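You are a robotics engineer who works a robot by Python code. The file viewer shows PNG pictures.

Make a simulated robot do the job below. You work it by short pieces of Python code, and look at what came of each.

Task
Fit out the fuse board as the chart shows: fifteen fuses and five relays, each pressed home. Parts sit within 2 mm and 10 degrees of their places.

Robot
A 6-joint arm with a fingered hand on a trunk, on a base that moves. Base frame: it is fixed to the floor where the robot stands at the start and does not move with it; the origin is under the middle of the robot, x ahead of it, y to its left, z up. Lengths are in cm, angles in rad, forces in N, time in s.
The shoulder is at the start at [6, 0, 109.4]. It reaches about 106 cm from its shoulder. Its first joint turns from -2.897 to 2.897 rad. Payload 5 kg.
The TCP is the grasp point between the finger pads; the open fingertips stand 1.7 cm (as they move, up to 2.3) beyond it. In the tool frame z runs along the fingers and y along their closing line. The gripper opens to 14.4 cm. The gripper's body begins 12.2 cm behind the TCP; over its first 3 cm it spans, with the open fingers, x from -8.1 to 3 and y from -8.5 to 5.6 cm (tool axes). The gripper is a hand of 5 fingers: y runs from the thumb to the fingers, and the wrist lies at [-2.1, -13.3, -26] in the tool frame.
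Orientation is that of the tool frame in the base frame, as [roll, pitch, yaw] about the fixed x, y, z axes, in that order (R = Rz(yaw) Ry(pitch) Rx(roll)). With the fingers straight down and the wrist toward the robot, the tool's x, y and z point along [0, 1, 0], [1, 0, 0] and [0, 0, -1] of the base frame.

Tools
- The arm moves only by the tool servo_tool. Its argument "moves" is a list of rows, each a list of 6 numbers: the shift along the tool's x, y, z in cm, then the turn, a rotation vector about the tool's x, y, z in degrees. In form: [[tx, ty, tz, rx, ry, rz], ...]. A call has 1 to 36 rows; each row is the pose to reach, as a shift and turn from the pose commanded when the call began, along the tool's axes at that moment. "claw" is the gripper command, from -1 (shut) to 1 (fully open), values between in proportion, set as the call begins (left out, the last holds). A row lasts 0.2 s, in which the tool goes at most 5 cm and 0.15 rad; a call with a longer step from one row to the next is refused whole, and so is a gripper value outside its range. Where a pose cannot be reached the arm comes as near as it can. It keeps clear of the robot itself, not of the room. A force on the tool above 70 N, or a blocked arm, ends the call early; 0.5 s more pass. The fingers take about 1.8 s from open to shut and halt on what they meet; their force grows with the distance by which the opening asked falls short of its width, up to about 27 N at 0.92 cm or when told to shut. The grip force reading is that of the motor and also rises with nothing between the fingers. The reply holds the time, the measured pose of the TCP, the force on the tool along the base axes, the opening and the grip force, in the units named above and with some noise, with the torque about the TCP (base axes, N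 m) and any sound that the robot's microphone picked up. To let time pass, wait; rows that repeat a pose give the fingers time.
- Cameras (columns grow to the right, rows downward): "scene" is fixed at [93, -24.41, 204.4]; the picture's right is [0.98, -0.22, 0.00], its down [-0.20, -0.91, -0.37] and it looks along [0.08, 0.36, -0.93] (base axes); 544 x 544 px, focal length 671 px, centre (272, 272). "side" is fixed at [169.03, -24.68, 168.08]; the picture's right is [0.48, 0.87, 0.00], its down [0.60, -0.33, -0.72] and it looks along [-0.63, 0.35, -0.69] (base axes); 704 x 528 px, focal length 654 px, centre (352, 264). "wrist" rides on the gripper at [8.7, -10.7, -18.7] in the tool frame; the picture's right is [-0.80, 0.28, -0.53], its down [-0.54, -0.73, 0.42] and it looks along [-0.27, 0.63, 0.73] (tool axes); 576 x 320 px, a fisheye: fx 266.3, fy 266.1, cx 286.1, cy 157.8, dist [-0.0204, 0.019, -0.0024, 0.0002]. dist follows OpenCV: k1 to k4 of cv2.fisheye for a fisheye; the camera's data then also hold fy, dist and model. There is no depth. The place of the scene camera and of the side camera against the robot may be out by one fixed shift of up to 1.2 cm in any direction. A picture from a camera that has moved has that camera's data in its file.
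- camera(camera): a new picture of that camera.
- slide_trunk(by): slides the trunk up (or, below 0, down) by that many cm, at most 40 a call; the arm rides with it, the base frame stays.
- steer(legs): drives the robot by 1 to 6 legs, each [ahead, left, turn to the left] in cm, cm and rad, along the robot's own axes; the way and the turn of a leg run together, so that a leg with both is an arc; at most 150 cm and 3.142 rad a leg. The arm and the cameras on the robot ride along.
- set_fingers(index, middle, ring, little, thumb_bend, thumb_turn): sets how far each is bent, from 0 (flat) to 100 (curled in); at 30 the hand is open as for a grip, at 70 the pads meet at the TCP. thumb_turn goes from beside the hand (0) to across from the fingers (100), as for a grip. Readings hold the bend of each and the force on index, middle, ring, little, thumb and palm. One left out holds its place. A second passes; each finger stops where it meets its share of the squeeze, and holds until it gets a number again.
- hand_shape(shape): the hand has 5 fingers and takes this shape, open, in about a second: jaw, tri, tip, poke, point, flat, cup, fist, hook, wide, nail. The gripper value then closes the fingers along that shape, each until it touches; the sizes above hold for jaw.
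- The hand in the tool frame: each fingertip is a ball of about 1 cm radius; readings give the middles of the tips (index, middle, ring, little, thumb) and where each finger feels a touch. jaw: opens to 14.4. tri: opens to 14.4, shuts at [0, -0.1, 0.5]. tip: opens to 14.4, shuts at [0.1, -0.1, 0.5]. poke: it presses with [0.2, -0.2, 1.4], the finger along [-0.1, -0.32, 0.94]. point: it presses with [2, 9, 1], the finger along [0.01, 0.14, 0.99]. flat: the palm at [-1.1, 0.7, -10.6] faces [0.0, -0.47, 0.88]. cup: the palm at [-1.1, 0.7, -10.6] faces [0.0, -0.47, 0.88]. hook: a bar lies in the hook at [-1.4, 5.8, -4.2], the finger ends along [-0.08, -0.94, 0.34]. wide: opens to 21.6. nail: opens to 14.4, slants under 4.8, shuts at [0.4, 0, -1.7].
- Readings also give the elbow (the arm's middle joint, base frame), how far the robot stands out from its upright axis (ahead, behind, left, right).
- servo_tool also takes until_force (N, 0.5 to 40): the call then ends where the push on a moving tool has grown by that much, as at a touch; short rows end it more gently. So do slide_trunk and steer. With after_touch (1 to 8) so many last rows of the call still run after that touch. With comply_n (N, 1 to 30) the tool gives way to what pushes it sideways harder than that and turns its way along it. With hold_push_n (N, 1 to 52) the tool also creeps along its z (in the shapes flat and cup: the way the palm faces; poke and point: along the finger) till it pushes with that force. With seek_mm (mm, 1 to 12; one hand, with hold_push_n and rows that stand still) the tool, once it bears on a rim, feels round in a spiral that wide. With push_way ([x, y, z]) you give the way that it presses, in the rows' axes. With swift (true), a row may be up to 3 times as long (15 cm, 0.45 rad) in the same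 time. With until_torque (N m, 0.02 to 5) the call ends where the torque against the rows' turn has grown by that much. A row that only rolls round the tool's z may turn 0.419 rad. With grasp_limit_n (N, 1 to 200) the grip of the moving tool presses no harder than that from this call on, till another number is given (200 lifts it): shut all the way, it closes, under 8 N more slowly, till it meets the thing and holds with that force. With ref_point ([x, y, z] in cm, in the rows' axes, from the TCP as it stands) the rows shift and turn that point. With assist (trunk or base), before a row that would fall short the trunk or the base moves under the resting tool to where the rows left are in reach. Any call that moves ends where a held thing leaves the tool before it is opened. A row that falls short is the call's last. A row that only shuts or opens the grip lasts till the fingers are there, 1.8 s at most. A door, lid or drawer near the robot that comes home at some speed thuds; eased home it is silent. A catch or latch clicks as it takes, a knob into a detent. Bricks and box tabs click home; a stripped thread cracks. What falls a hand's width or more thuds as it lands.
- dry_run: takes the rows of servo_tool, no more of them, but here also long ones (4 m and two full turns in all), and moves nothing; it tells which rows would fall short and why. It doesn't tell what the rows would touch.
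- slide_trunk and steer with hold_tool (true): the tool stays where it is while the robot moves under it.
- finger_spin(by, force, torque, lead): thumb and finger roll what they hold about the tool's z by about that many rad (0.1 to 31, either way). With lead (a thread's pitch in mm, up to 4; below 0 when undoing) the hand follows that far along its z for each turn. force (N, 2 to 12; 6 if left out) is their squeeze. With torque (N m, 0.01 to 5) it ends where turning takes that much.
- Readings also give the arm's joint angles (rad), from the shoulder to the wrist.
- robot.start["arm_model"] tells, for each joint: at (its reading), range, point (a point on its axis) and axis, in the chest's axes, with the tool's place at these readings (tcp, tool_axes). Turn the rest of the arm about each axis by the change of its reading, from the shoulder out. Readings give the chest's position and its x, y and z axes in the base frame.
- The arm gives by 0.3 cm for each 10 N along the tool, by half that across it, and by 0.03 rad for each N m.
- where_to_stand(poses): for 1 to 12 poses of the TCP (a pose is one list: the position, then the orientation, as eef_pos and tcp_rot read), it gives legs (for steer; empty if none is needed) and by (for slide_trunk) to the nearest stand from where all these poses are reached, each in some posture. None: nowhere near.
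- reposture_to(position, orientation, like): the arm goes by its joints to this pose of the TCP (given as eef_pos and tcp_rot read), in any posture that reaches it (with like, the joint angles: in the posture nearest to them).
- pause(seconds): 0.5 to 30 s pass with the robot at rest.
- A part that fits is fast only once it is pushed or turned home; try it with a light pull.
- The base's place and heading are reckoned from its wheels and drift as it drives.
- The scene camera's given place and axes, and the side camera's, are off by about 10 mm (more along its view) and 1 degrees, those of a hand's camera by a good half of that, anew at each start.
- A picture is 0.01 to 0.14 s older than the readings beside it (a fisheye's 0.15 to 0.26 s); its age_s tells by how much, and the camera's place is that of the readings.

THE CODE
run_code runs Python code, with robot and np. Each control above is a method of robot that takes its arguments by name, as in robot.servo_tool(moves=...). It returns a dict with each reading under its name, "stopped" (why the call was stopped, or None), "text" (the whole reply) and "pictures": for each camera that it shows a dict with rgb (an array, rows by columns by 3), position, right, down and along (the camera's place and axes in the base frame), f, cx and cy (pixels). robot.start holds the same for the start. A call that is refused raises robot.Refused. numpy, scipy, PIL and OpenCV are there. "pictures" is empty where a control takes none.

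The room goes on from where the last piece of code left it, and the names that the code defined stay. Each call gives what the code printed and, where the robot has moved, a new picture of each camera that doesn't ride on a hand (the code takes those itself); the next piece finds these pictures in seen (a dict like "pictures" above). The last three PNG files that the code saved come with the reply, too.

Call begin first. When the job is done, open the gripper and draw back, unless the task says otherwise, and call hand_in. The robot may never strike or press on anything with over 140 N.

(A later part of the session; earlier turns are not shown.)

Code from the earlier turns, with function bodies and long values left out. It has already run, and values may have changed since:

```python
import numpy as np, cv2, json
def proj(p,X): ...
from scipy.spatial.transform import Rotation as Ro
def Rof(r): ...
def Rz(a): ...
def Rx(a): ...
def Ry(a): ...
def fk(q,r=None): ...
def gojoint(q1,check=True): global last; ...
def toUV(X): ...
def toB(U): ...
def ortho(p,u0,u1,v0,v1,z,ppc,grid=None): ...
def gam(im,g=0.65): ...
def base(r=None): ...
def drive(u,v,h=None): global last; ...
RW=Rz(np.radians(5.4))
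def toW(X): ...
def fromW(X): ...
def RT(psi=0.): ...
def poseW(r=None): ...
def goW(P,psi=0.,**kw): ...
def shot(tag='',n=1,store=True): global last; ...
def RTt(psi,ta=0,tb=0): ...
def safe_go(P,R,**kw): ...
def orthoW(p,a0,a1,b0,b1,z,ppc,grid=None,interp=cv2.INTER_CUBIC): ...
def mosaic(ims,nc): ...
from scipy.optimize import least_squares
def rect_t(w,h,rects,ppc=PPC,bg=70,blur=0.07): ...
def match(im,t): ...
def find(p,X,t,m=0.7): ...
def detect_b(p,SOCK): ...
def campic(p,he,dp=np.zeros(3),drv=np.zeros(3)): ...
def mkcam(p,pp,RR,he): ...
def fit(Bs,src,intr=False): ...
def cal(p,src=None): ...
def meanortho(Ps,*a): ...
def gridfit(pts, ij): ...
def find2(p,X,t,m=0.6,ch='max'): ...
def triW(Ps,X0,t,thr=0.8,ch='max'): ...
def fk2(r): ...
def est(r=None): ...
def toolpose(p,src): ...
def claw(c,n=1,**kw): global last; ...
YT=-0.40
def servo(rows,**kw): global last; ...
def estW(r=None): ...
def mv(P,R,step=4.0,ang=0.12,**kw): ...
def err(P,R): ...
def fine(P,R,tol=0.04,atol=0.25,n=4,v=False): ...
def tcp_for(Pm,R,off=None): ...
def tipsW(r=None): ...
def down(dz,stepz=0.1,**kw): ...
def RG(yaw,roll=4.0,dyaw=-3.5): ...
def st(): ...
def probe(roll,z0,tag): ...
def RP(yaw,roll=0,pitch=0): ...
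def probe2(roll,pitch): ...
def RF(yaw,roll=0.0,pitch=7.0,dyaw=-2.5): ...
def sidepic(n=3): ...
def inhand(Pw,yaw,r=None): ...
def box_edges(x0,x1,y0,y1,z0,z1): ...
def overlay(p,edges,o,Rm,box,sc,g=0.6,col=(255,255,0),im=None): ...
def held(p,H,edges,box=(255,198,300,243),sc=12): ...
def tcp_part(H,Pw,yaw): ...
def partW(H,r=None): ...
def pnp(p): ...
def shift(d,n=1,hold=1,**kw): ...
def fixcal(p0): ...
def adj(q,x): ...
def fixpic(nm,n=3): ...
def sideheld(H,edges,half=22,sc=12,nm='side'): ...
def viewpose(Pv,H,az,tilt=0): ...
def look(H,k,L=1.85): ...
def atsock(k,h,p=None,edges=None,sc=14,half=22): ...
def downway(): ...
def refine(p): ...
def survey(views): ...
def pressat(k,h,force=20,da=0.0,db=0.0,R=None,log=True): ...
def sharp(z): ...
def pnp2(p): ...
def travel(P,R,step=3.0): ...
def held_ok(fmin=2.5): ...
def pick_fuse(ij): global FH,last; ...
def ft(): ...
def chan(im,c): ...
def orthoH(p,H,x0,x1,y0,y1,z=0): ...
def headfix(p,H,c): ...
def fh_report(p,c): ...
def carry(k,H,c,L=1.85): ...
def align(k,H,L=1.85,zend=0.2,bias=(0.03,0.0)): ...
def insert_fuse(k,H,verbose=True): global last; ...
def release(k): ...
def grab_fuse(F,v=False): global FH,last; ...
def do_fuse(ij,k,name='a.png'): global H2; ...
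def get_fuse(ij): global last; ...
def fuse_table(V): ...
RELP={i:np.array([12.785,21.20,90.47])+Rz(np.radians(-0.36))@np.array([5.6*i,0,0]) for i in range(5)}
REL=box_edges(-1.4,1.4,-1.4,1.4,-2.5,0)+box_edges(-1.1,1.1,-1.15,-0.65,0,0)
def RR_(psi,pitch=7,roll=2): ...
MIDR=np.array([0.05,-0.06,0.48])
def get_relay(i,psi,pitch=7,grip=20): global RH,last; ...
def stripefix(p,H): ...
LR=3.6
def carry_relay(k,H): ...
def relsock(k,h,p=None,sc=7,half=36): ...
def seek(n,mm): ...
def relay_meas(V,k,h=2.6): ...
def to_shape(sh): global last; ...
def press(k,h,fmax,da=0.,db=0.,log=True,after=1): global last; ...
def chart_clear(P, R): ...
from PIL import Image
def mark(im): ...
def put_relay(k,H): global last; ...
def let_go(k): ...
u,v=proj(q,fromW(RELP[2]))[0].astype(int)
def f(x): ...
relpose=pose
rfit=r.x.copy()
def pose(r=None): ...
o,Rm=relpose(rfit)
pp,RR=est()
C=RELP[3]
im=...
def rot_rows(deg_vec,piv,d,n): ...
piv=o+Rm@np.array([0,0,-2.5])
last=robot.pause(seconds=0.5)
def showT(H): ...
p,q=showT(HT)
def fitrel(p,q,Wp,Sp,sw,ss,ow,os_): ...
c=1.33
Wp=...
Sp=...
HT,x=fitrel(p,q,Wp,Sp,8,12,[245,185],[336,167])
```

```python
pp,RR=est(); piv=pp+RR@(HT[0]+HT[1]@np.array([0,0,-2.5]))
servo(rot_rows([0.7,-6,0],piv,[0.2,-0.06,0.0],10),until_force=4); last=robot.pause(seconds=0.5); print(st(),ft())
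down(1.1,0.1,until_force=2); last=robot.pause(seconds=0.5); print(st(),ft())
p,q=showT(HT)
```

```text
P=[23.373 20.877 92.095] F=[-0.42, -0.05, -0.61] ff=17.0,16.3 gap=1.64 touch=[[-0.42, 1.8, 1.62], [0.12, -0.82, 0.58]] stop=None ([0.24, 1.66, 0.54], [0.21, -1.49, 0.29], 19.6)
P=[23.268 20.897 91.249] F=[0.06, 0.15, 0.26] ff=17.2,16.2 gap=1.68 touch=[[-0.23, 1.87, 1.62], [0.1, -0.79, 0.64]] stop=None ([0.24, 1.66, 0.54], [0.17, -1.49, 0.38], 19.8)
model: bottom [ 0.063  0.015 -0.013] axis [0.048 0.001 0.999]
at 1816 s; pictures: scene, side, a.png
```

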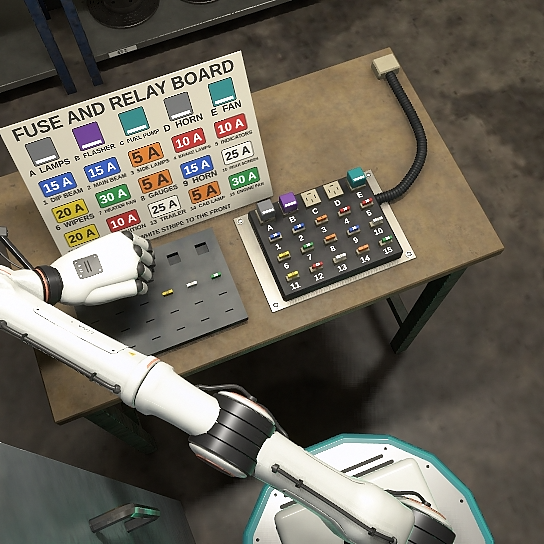

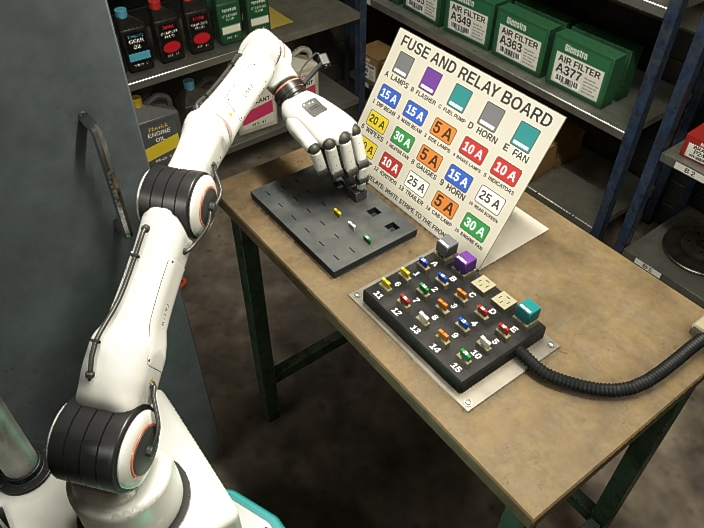

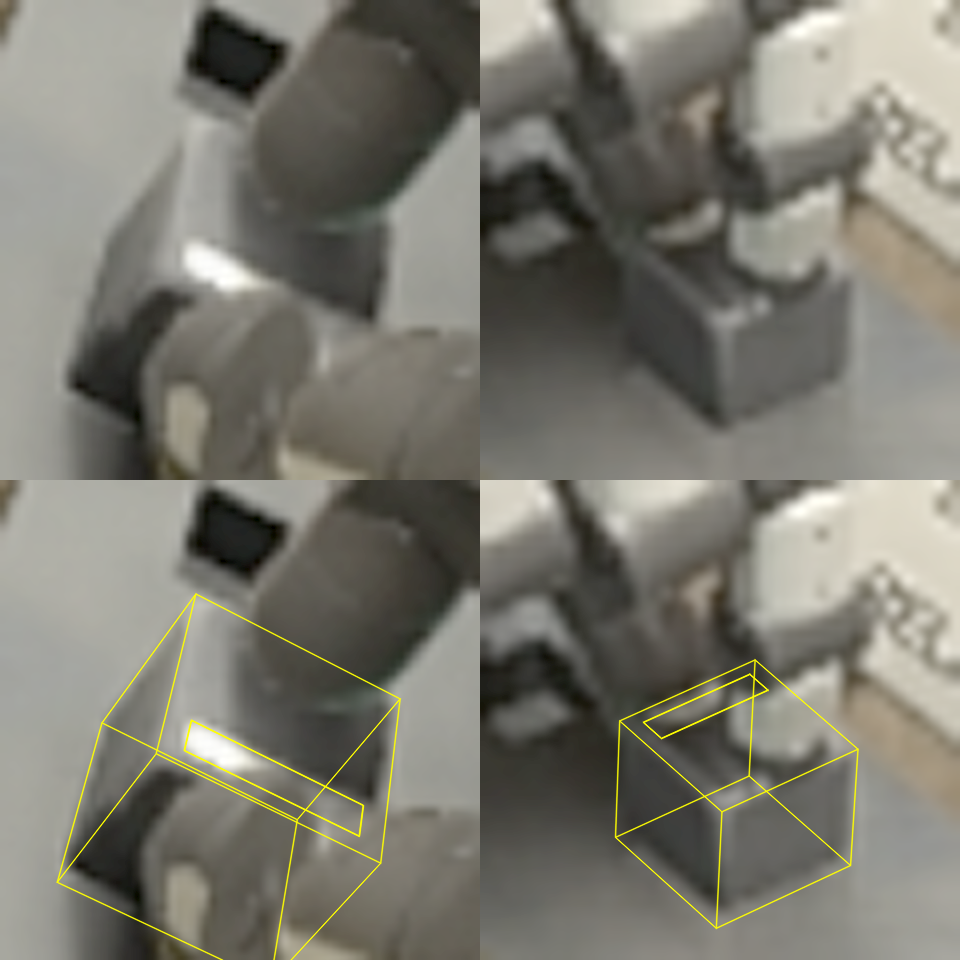

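```python
servo([[0]*6]*5,claw=-0.4,grasp_limit_n=200); print(st())
down(-3.5,0.4)
R_=RR_(-90+YT,5); C=RELP[2]
mv(tcp_for([C[0],C[1],95],R_,MIDR),R_,step=1,ang=0.06); last=robot.pause(seconds=0.5)
p=cal(shot('x',3,False)); q=fixpic('side'); o=fromW(C); Rm=RW@Rz(np.radians(-90+YT))
uu,vv=proj(p,fromW(C-[0,0,1.2]))[0].astype(int)
Image.fromarray(np.vstack([np.hstack([overlay(p,e_,o,Rm,(uu-30,vv-30,uu+30,vv+30),8),overlay(q,e_,o,Rm,(u-20,v-20,u+20,v+20),12)]) for e_ in ([],REL)])).save('a.png')
print(MIDR, st())
```

```text
P=[23.258 20.911 91.241] F=[-0.11, 0.18, 0.06] ff=0.1,0.0 gap=4.25 touch=None stop=None
[ 0.05 -0.06  0.48] P=[23.939 21.016 95.47 ] F=[-0.27, 0.13, 0.18] ff=0.1,0.0 gap=4.25 touch=None stop=None
at 1823 s; pictures: scene, side, a.png
```

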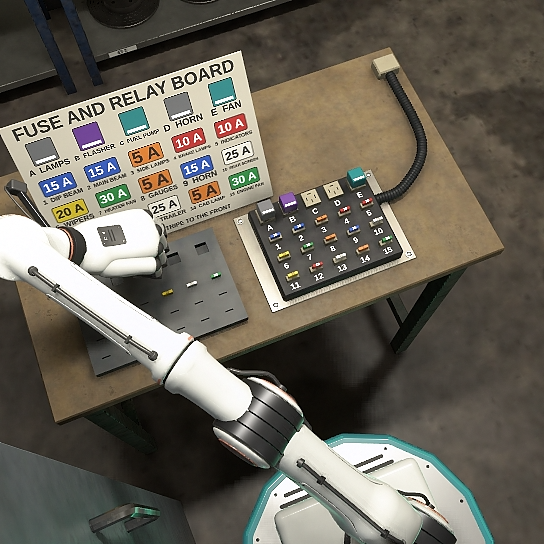

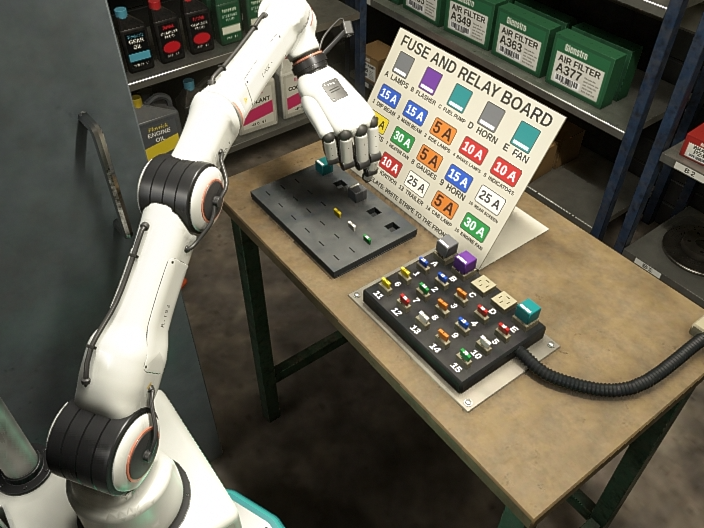

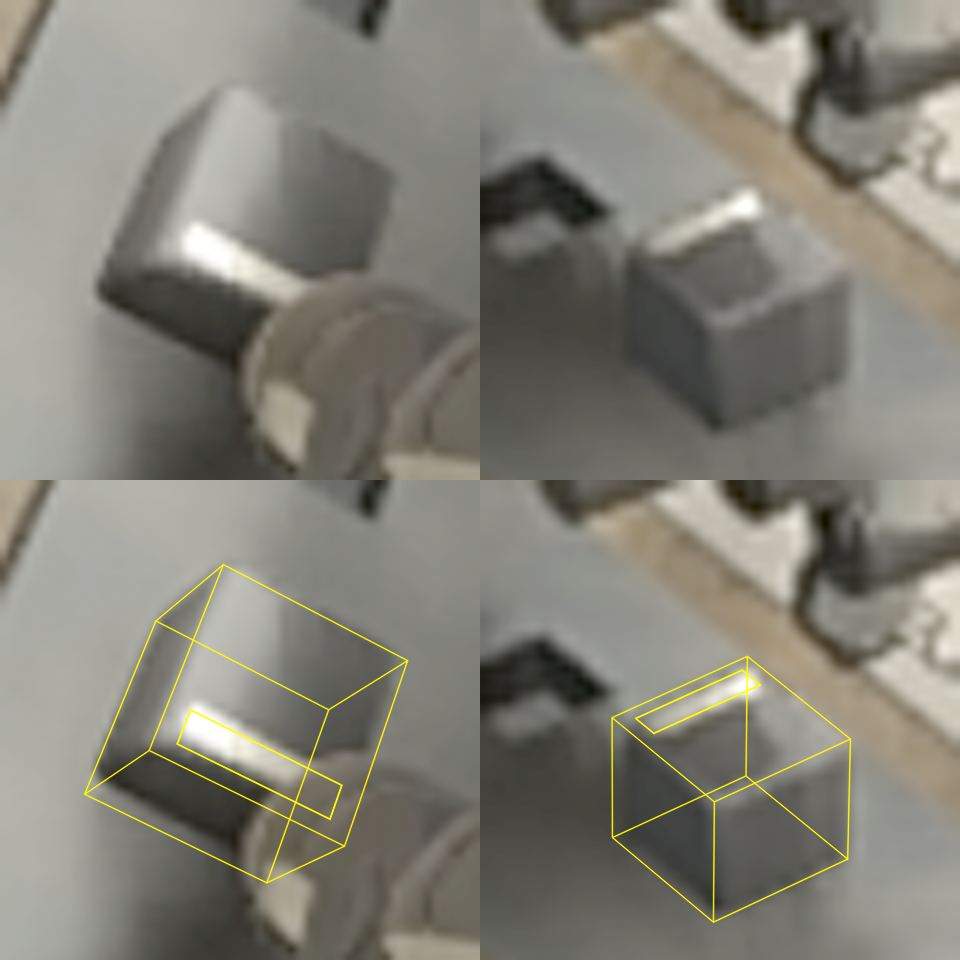

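```python
def grip_relay(C,yaw,R_,zc=89.3,grip=14):
    global last,RH
    mv(tcp_for([C[0],C[1],92.6],R_,MIDR),R_,step=1.2,until_force=4); assert not last['stopped'],st()
    fine(tcp_for([C[0],C[1],92.3],R_,MIDR),R_,tol=0.1,atol=0.4,n=2)
    mv(tcp_for([C[0],C[1],zc+0.18],R_,MIDR),R_,step=0.4,until_force=4); assert not last['stopped'],st()
    fine(tcp_for([C[0],C[1],zc],R_,MIDR),R_,tol=0.06,atol=0.3,n=3)
    last=robot.pause(seconds=0.5); assert max(last['finger forces'])<0.5,st()
    servo([[0]*6]*4,claw=-1,grasp_limit_n=6); print('  shut',st(),ft())
    servo([[0]*6]*6,claw=-1,grasp_limit_n=grip); p=cal(shot('x',2,False)); print('  firm',st(),ft())
    RH=inhand(C,yaw); print('  in hand',RH[0]); g0=last['finger_gap']
    box=(245,175,325,255); ims=[held(p,RH,REL,box,6)]
    for dz in (0.4,0.4,0.5,0.7):
        down(-dz,0.1); last=robot.pause(seconds=0.5); print('  lift',st())
        if not held_ok(5) or abs(last['finger_gap']-g0)>0.2: print('CHANGED'); break
    p=cal(shot('x',3,False)); ims.append(held(p,RH,REL,box,6))
    return p,np.vstack(ims)
p,im=grip_relay(RELP[2]+[0.06,0,0],YT-90,R_)
Image.fromarray(im).save('a.png')
try: RH2,sc_=stripefix(p,RH)
except Exception as e: print(e); RH2=RH
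```

```text
Traceback (most recent call last):
  File "code108", line 17, in <module>
    p,im=grip_relay(RELP[2]+[0.06,0,0],YT-90,R_)
         ~~~~~~~~~~^^^^^^^^^^^^^^^^^^^^^^^^^^^^^
  File "code108", line 7, in grip_relay
    last=robot.pause(seconds=0.5); assert max(last['finger forces'])<0.5,st()
                                          ^^^^^^^^^^^^^^^^^^^^^^^^^^^^^^
AssertionError: P=[24.135 21.068 89.835] F=[0.16, 0.61, 2.84] ff=0.1,2.1 gap=4.1 touch=[None, [-0.81, -3.5, 1.65]] stop=None
at 1828 s; pictures: scene, side
```

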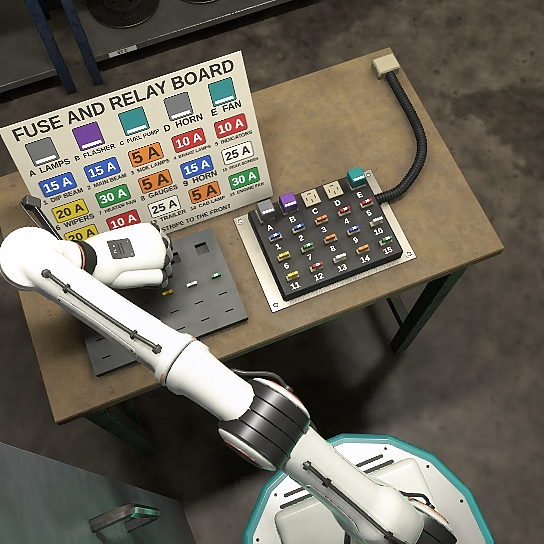

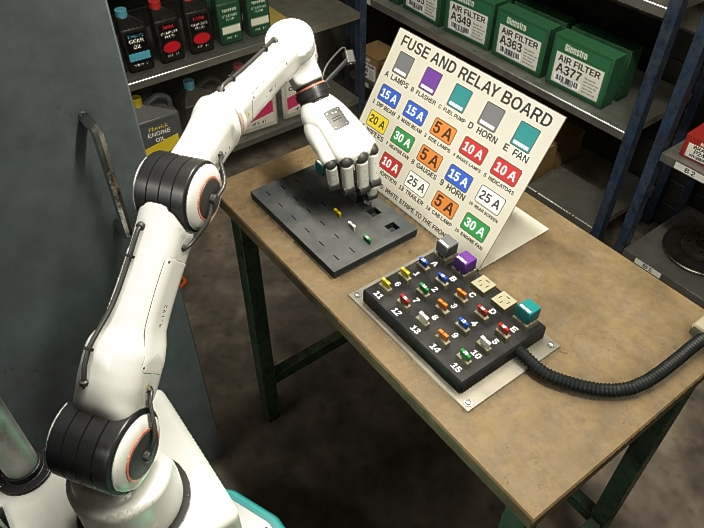

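```python
def shut_lift(C,yaw,grip=14):
    global last,RH
    servo([[0]*6]*4,claw=-1,grasp_limit_n=6); print('  shut',st(),ft())
    servo([[0]*6]*6,claw=-1,grasp_limit_n=grip); p=cal(shot('x',2,False)); print('  firm',st(),ft())
    RH=inhand(C,yaw); print('  in hand',RH[0]); g0=last['finger_gap']
    box=(245,175,325,255); ims=[held(p,RH,REL,box,6)]
    for dz in (0.4,0.4,0.5,0.7):
        down(-dz,0.1); last=robot.pause(seconds=0.5); print('  lift',st())
        if not held_ok(5) or abs(last['finger_gap']-g0)>0.2: print('CHANGED'); break
    p=cal(shot('x',3,False)); ims.append(held(p,RH,REL,box,6))
    return p,np.vstack(ims)
shift([-0.04,0,0.13],2); last=robot.pause(seconds=0.5); print(st())
p,im=shut_lift(RELP[2]+[0.06,0,0],YT-90)
Image.fromarray(im).save('a.png')
try: RH2,sc_=stripefix(p,RH)
except Exception as e: print(e); RH2=RH
```

```text
P=[23.971 21.062 89.872] F=[0.67, 0.08, 1.16] ff=0.1,0.9 gap=4.24 touch=[None, [-0.83, -3.61, 1.74]] stop=None
  shut P=[23.971 21.062 89.865] F=[-0.05, -0.01, 0.9] ff=5.9,6.1 gap=2.29 touch=[[0.05, 1.18, 0.6], [-0.03, -1.53, 0.45]] stop=None ([0.13, 2.06, 0.58], [0.02, -2.5, 0.35], 6.2)
  firm P=[23.971 21.062 89.865] F=[0.13, 0.09, 0.25] ff=12.3,12.3 gap=2.23 touch=[[0.02, 1.31, 0.58], [0.0, -1.56, 0.35]] stop=None ([0.13, 2.06, 0.58], [-0.01, -2.3, 0.41], 14.0)
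  in hand [ 0.121  0.093 -0.594]
  lift P=[23.998 21.103 90.184] F=[-0.46, 0.07, -0.28] ff=13.2,13.1 gap=2.24 touch=[[0.15, 1.4, 0.52], [0.08, -1.47, 0.42]] stop=None
  lift P=[24.004 21.084 90.654] F=[-0.01, -0.57, -0.33] ff=13.2,13.2 gap=2.24 touch=[[0.13, 1.27, 0.61], [0.1, -1.49, 0.39]] stop=None
  lift P=[23.99  21.06  91.228] F=[0.04, 0.06, -0.43] ff=13.3,13.2 gap=2.23 touch=[[0.11, 1.33, 0.52], [-0.04, -1.55, 0.42]] stop=None
  lift P=[24.028 21.065 91.844] F=[0.27, 0.03, -0.6] ff=13.2,13.2 gap=2.23 touch=[[0.11, 1.34, 0.53], [-0.04, -1.5, 0.44]] stop=None
cannot unpack non-iterable NoneType object
at 1841 s; pictures: scene, side, a.png
```

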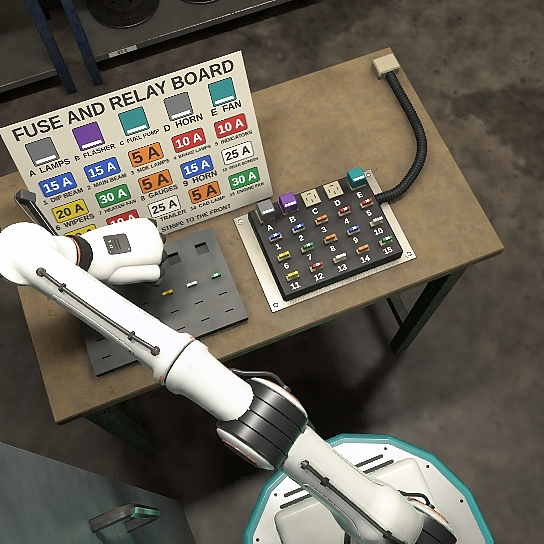

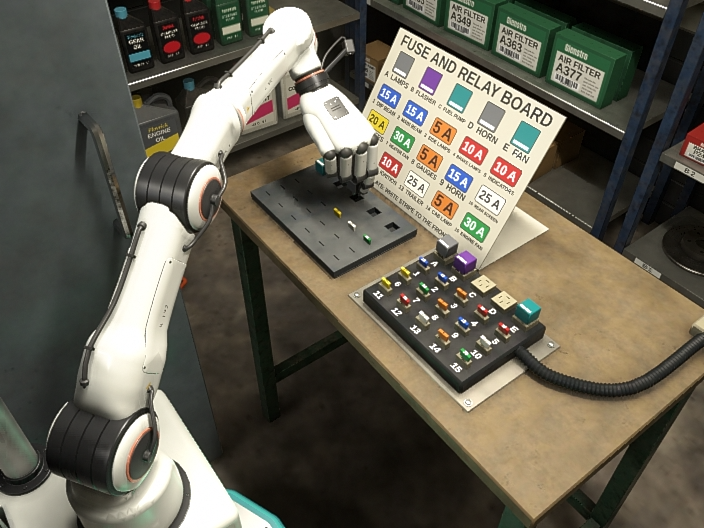

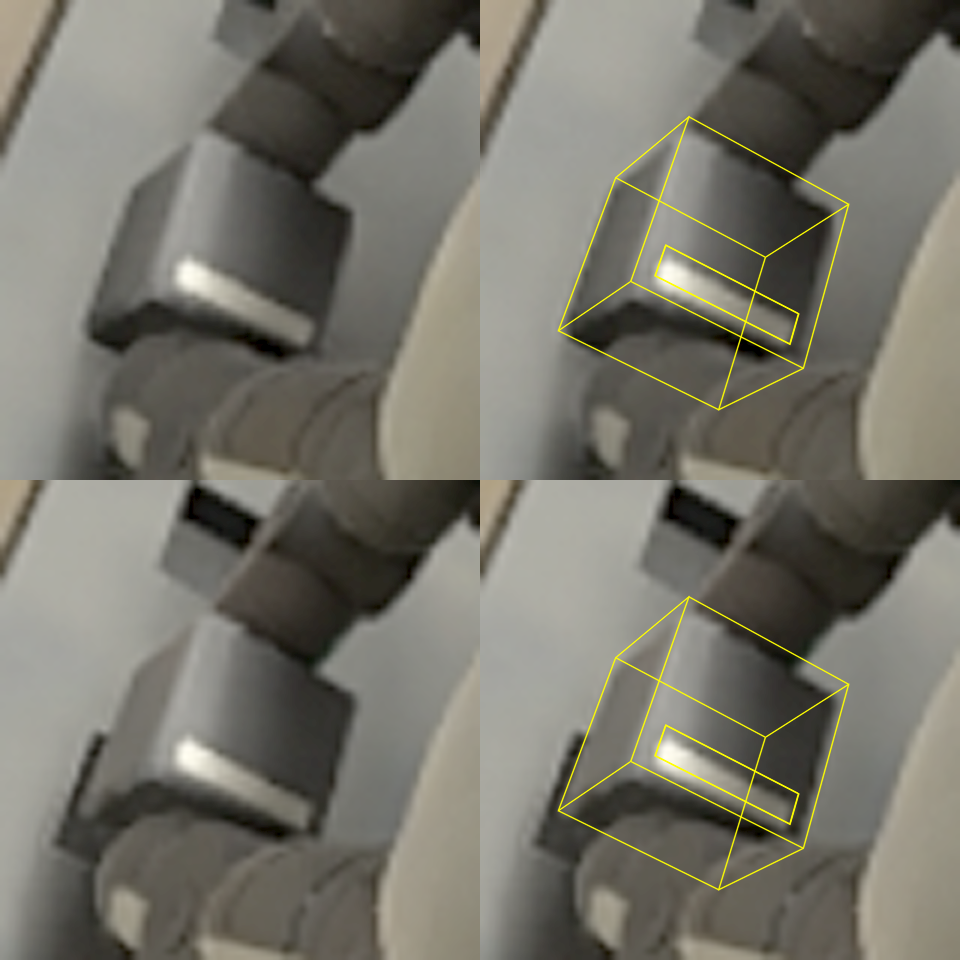

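```python
RH2=(np.array([0.13,-0.06,-0.54]),RH[1])
P0,_=estW(); mv([P0[0],P0[1],98.5],est()[1],step=0.8); assert held_ok(5)
mv([40,17,99.5],RR_(-30,5),step=1.5,ang=0.06); assert held_ok(5); print(st())
carry_relay('D',RH2); print(st(),ft())
p=cal(shot('x',3,False))
try: RH3,sc_=stripefix(p,RH2)
except Exception as e: print(e); RH3=RH2
Image.fromarray(held(p,RH2,REL,(245,175,325,255),6)).save('a.png')
print(look(RH2,'D',LR)[1:])
Image.fromarray(relsock('D',LR+1.0,p)).save('b.png')
```

```text
P=[39.917 16.942 99.43 ] F=[-0.4, 0.1, -0.5] ff=12.9,13.1 gap=2.23 touch=[[0.1, 1.31, 0.52], [-0.02, -1.5, 0.44]] stop=None
P=[62.787 22.15  94.789] F=[-0.2, 0.5, -0.3] ff=13.5,13.5 gap=2.28 touch=[[0.06, 1.29, 0.5], [-0.01, -1.46, 0.42]] stop=None ([0.13, 2.06, 0.58], [-0.01, -2.39, 0.39], 13.7)
  stripe score 0.95 turn 0 shift [ 0.027  0.002 -0.   ]
(array([0.012, 0.091, 0.968]), array([0.095, 0.117, 0.095]), 12)
at 1857 s; pictures: scene, side, a.png, b.png
```

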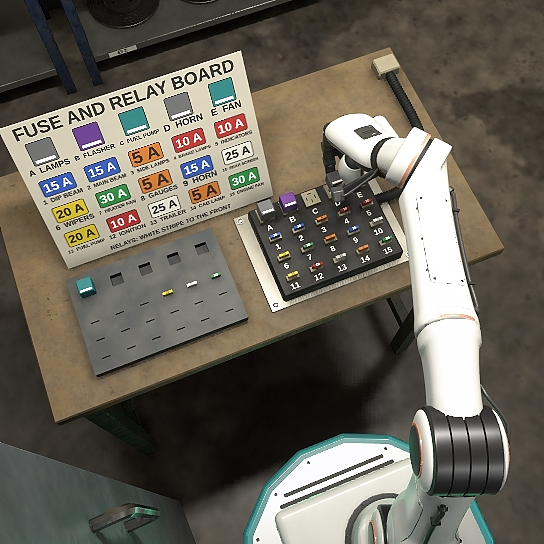

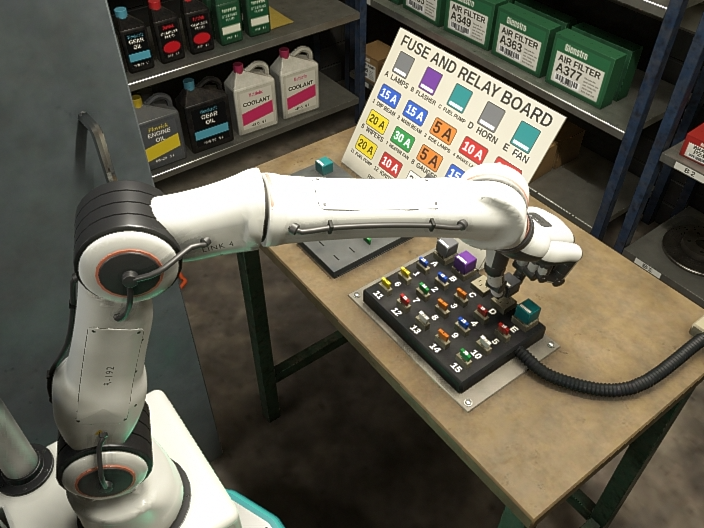

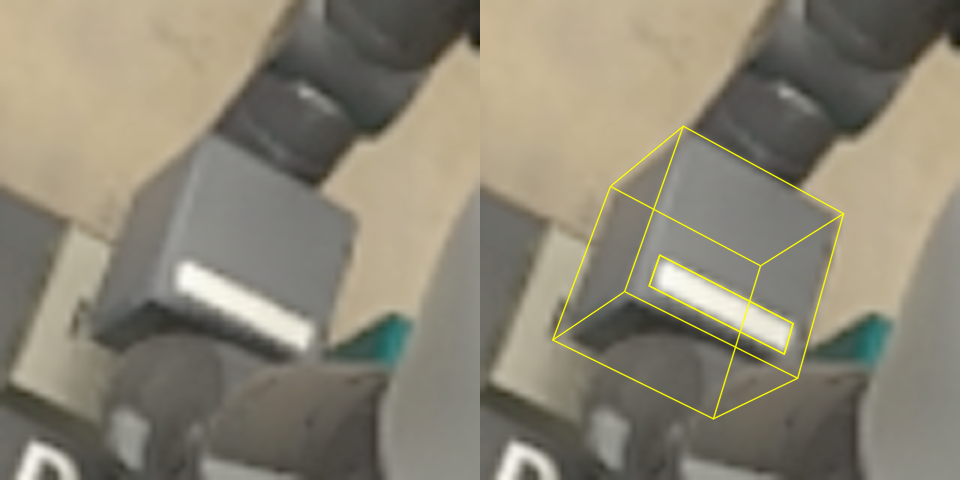

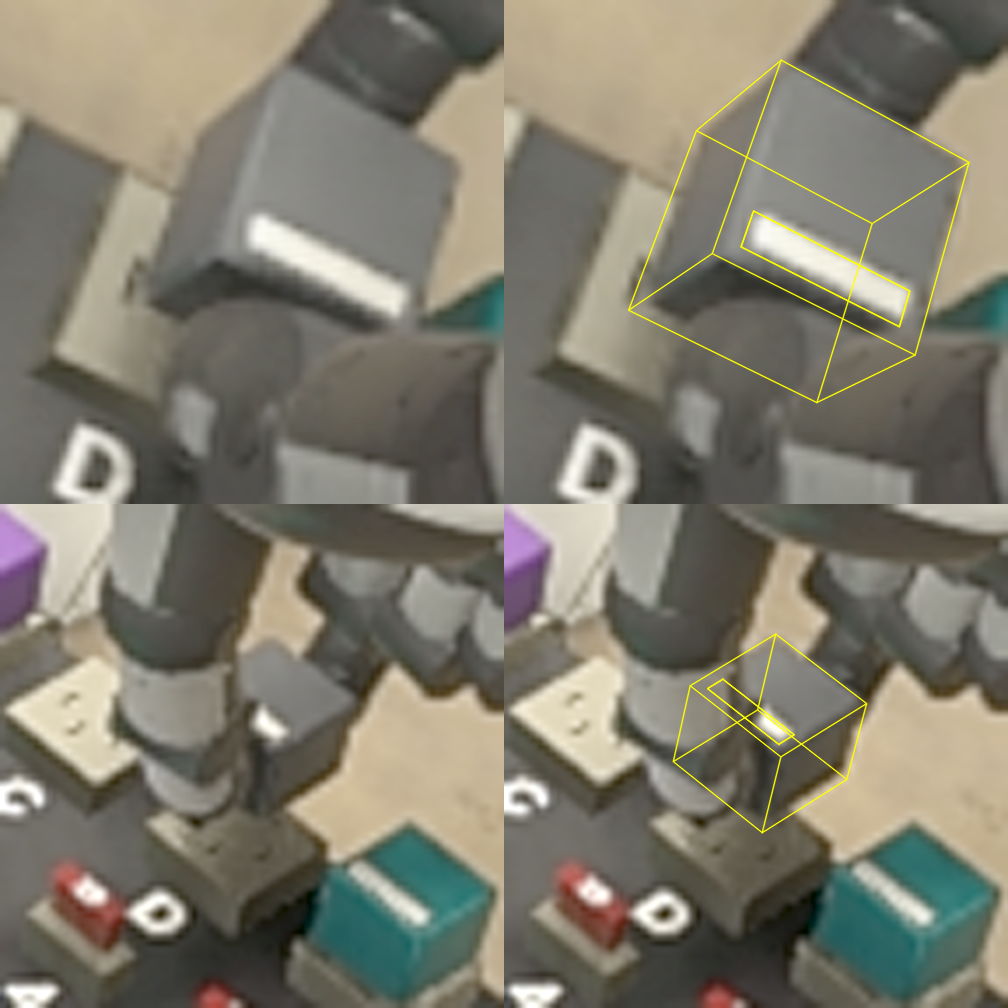

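```python
def seat(k,H,n=10):
    global last
    p,tip=align(k,H,LR,zend=0.25,bias=(0,0))
    down(1.2,0.05,until_force=3); last=robot.pause(seconds=0.5); print(st(),ft())
    p,tip,ang,n_=look(H,k,LR); print(tip,ang,n_)
    s=seek(n,2); last=robot.pause(seconds=0.5); print(s,st(),ft())
    p,tip,ang,n_=look(H,k,LR); print(tip,ang,n_)
    Image.fromarray(held(p,H,REL,(245,175,325,255),6)).save('a.png')
    Image.fromarray(relsock(k,2.9,p)).save('b.png')
seat('D',RH2)
```

```text
aligned 2 tip [-0.02  -0.034  0.221] ang [0.051 0.109 0.076] n 12 F [-0.16, 0.09, -0.37]
P=[62.731 21.978 93.627] F=[0.45, -0.16, 0.38] ff=13.5,13.7 gap=2.31 touch=[[0.09, 1.19, 0.52], [0.08, -1.62, 0.38]] stop=None ([0.13, 1.87, 0.51], [0.1, -2.32, 0.36], 13.9)
[-0.006 -0.037 -0.194] [0.065 0.105 0.067] 11
  seek ['the tool went since the first touch: [-0.06, 0.15, -0.49]'] stopped in row 6: it sank and bears again, or is held from two sides; the commanded pose is now the measured one
False P=[62.669 22.093 92.971] F=[0.88, 0.15, 1.39] ff=14.4,14.1 gap=2.38 touch=[[0.08, 1.15, 0.57], [0.01, -1.58, 0.41]] stop=None ([0.13, 1.87, 0.51], [0.1, -2.32, 0.36], 14.4)
[ 0.011  0.087 -0.757] [-0.036  0.16   0.048] 10
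at 1869 s; pictures: scene, side, a.png, b.png
```

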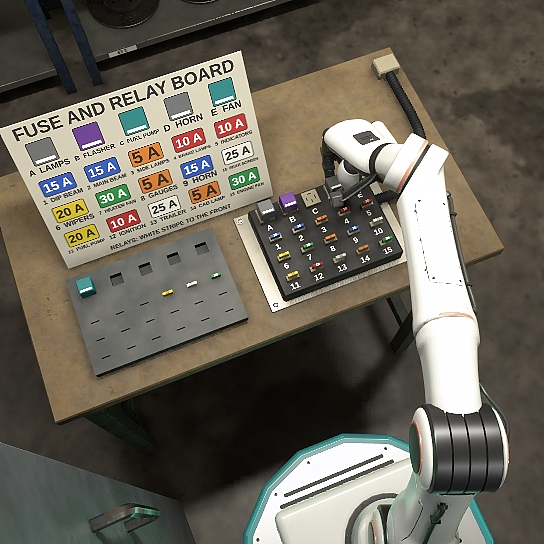

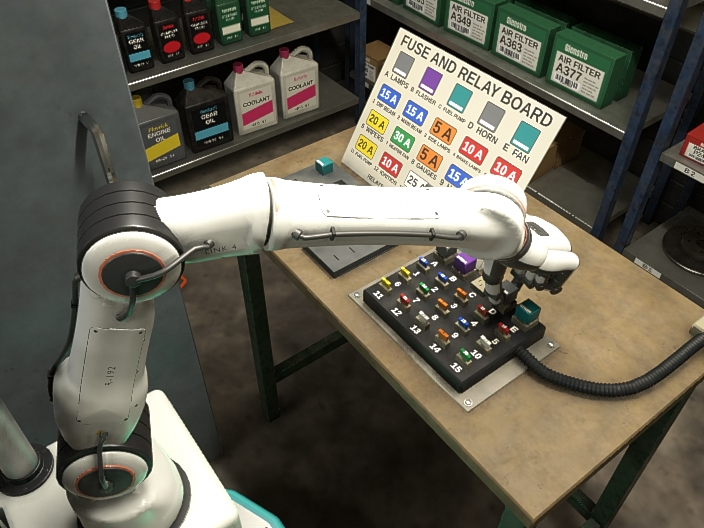

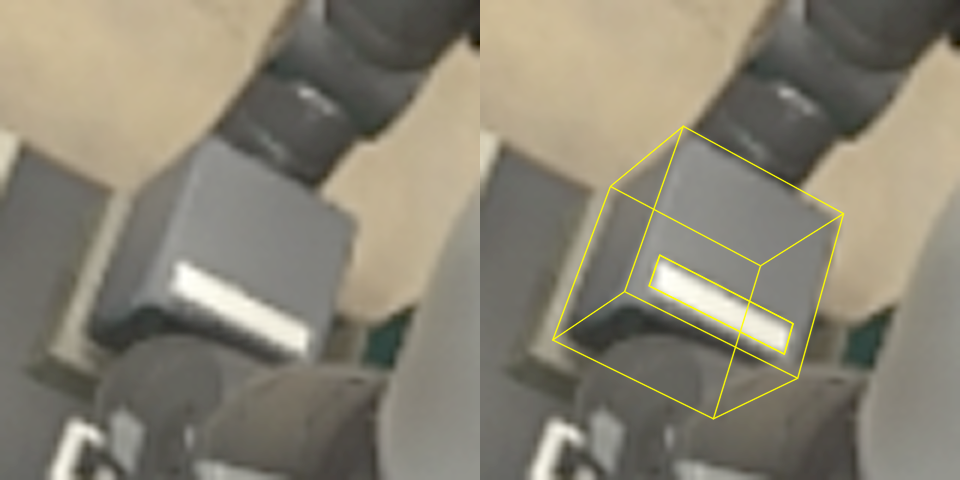

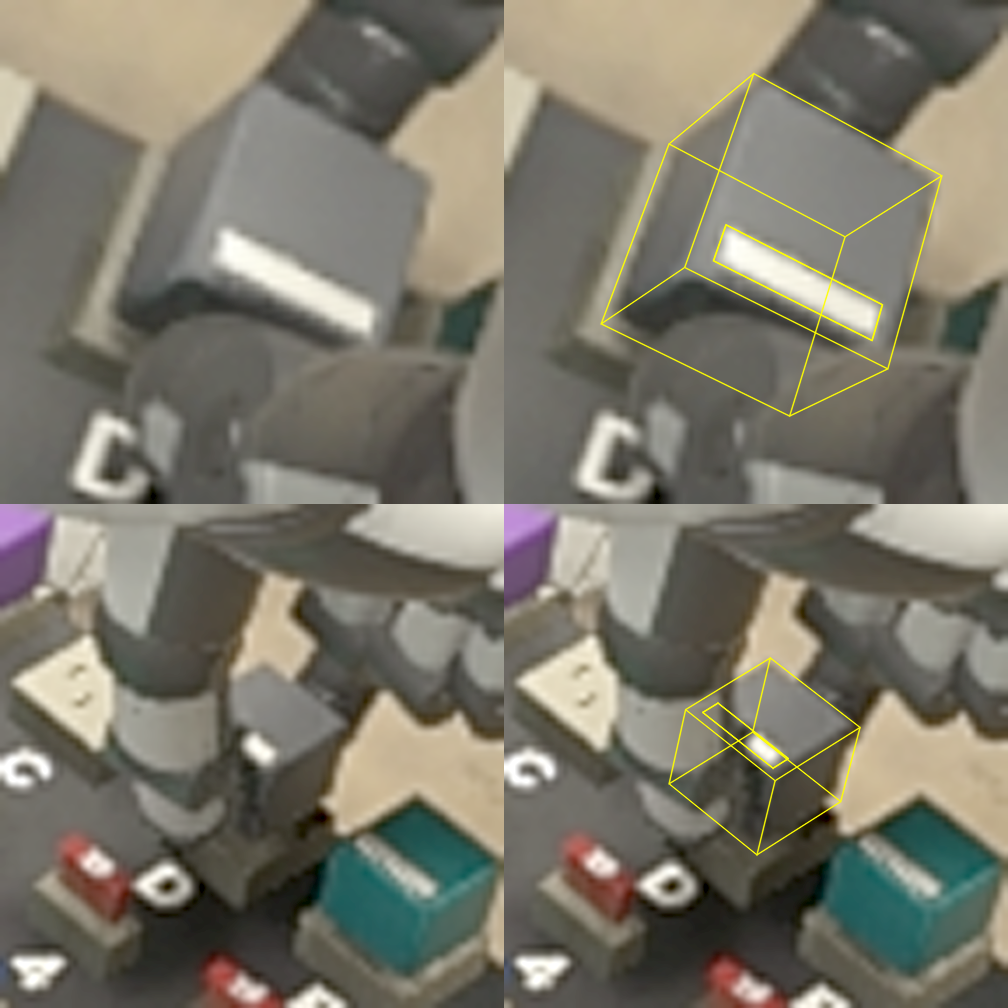

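```python
Image.fromarray(let_go('D')).save('b.png')
R_=RR_(YT,7); C=RELP[0]
mv([55,18,99],R_,step=2.5); servo([[0]*6]*2,claw=-0.43,grasp_limit_n=200)
travel(tcp_for([C[0],C[1]-2,98],R_,MIDR),R_); mv(tcp_for([C[0],C[1],96],R_,MIDR),R_,step=1.5)
p,im=grip_relay(C,YT,R_,zc=89.52,grip=14)
Image.fromarray(im).save('a.png')
try: RH2,sc_=stripefix(p,RH)
except Exception as e: print(e); RH2=RH
```

```text
P=[62.661 22.093 92.973] F=[0.24, 0.16, 0.2] ff=0.0,0.0 gap=4.3 touch=None stop=None
  shut P=[12.924 21.199 89.96 ] F=[-0.18, 0.39, 0.0] ff=5.7,5.2 gap=2.37 touch=[[0.01, 1.19, 0.61], [-0.08, -1.58, 0.39]] stop=None ([0.15, 1.96, 0.56], [0.01, -2.46, 0.42], 6.4)
  firm P=[12.924 21.197 89.957] F=[-0.04, 0.24, 0.41] ff=12.4,12.4 gap=2.29 touch=[[0.16, 1.19, 0.61], [0.12, -1.63, 0.35]] stop=None ([0.18, 1.88, 0.6], [-0.04, -2.33, 0.38], 13.9)
  in hand [ 0.2    0.02  -0.492]
  lift P=[12.958 21.222 90.248] F=[-0.35, 0.57, -0.37] ff=12.7,12.6 gap=2.16 touch=[[0.05, 1.18, 0.6], [0.04, -1.61, 0.35]] stop=None
  lift P=[12.946 21.228 90.709] F=[-0.24, -0.04, -0.67] ff=12.7,12.8 gap=2.16 touch=[[0.17, 1.22, 0.59], [0.1, -1.64, 0.41]] stop=None
  lift P=[12.868 21.228 91.235] F=[0.41, 0.01, -0.41] ff=12.7,12.6 gap=2.16 touch=[[0.06, 1.16, 0.53], [0.06, -1.6, 0.4]] stop=None
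  lift P=[12.917 21.205 91.898] F=[0.11, 0.26, -0.16] ff=12.7,12.7 gap=2.16 touch=[[0.1, 1.15, 0.57], [0.06, -1.58, 0.39]] stop=None
  stripe score 0.90 turn 0 shift [-0.142 -0.195  0.   ]
at 1901 s; pictures: scene, side, b.png, a.png
```

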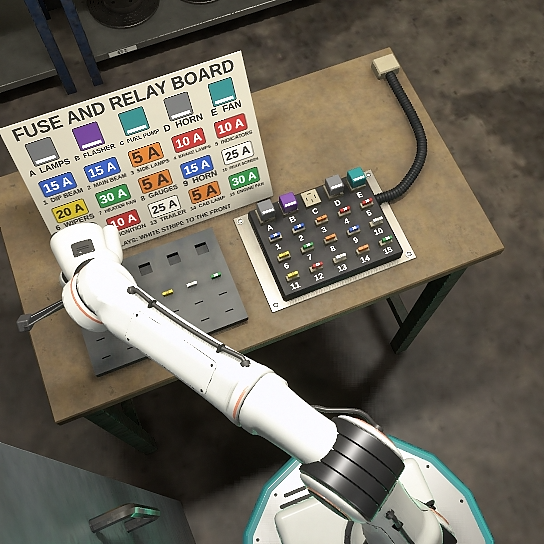

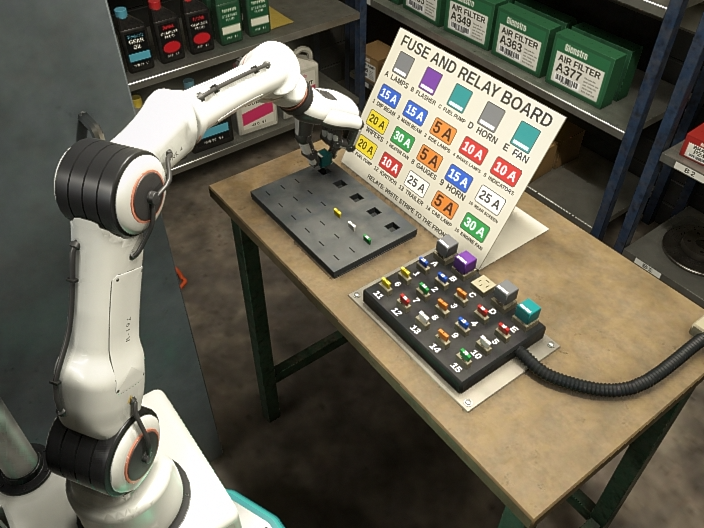

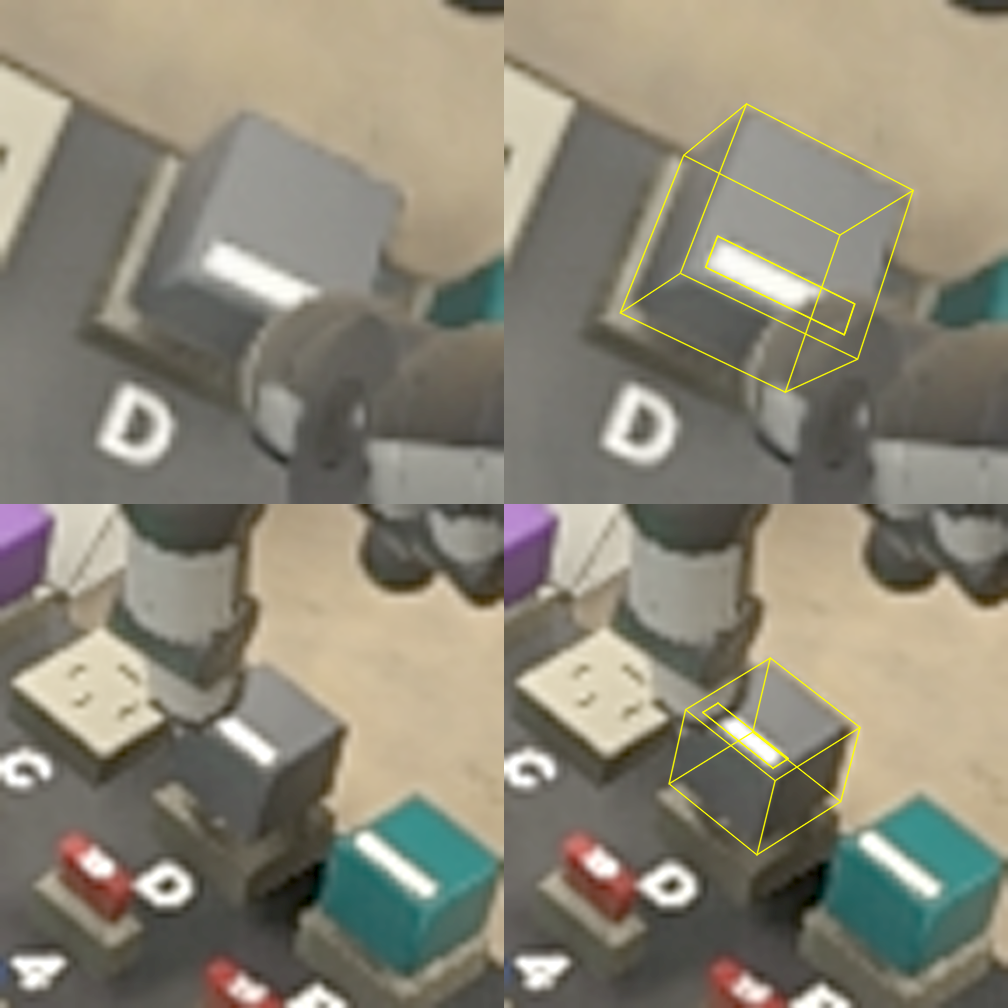

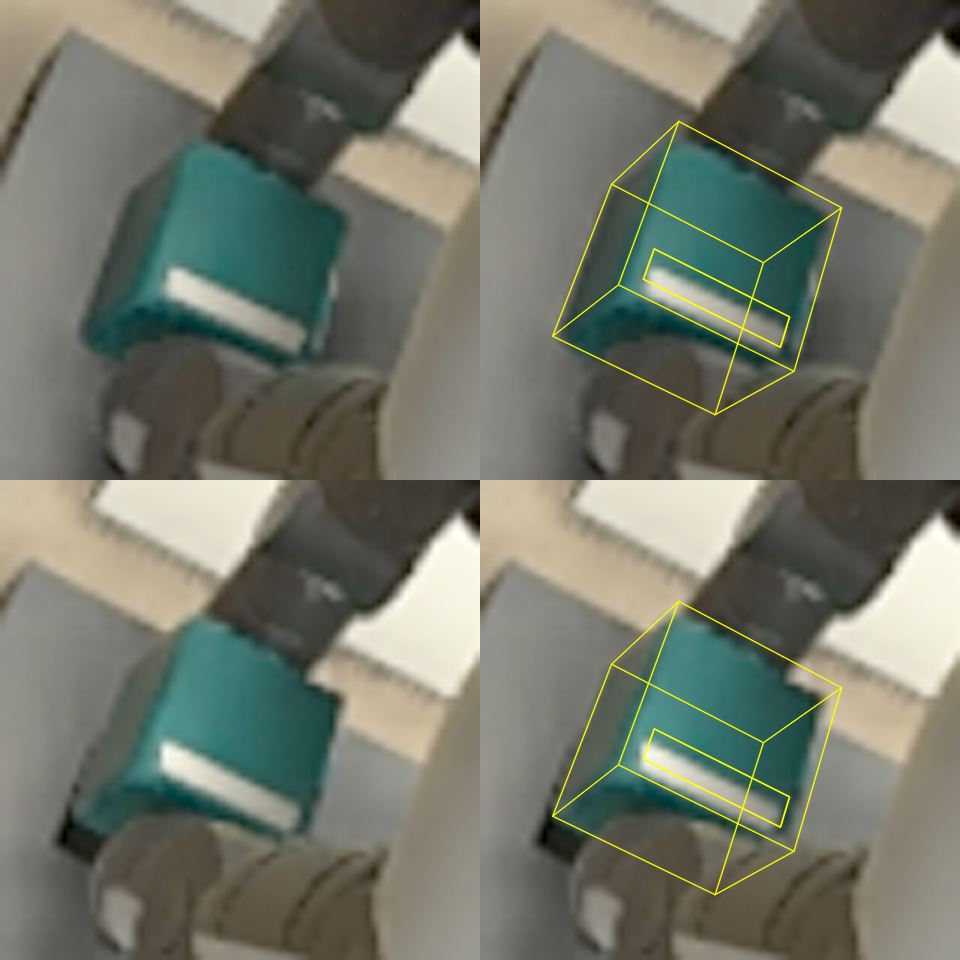

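```python
P0,_=estW(); mv([P0[0],P0[1],98.5],est()[1],step=0.8); assert held_ok(5)
carry_relay('C',RH2); print(st(),ft())
p=cal(shot('x',3,False))
try: RH3,sc_=stripefix(p,RH2)
except Exception as e: print(e); RH3=RH2
print(RH3[0])
Image.fromarray(held(p,RH3,REL,(245,175,325,255),6)).save('a.png')
p,tip=align('C',RH3,LR,zend=0.3,bias=(0,0))
Image.fromarray(relsock('C',LR+tip[2],p)).save('b.png')
```

```text
P=[58.336 22.162 94.694] F=[-0.1, 1.1, -0.4] ff=12.8,12.6 gap=2.17 touch=[[0.11, 1.29, 0.62], [0.09, -1.52, 0.3]] stop=None ([0.12, 2.01, 0.56], [0.08, -2.38, 0.47], 14.1)
  stripe score 0.97 turn 0 shift [0.065 0.018 0.   ]
[ 0.279 -0.157 -0.488]
  aligned 2 tip [-0.01  -0.044  0.316] ang [ 0.062  0.028 -0.039] n 7 F [-0.18, -0.16, -0.35]
at 1915 s; pictures: scene, side, a.png, b.png
```

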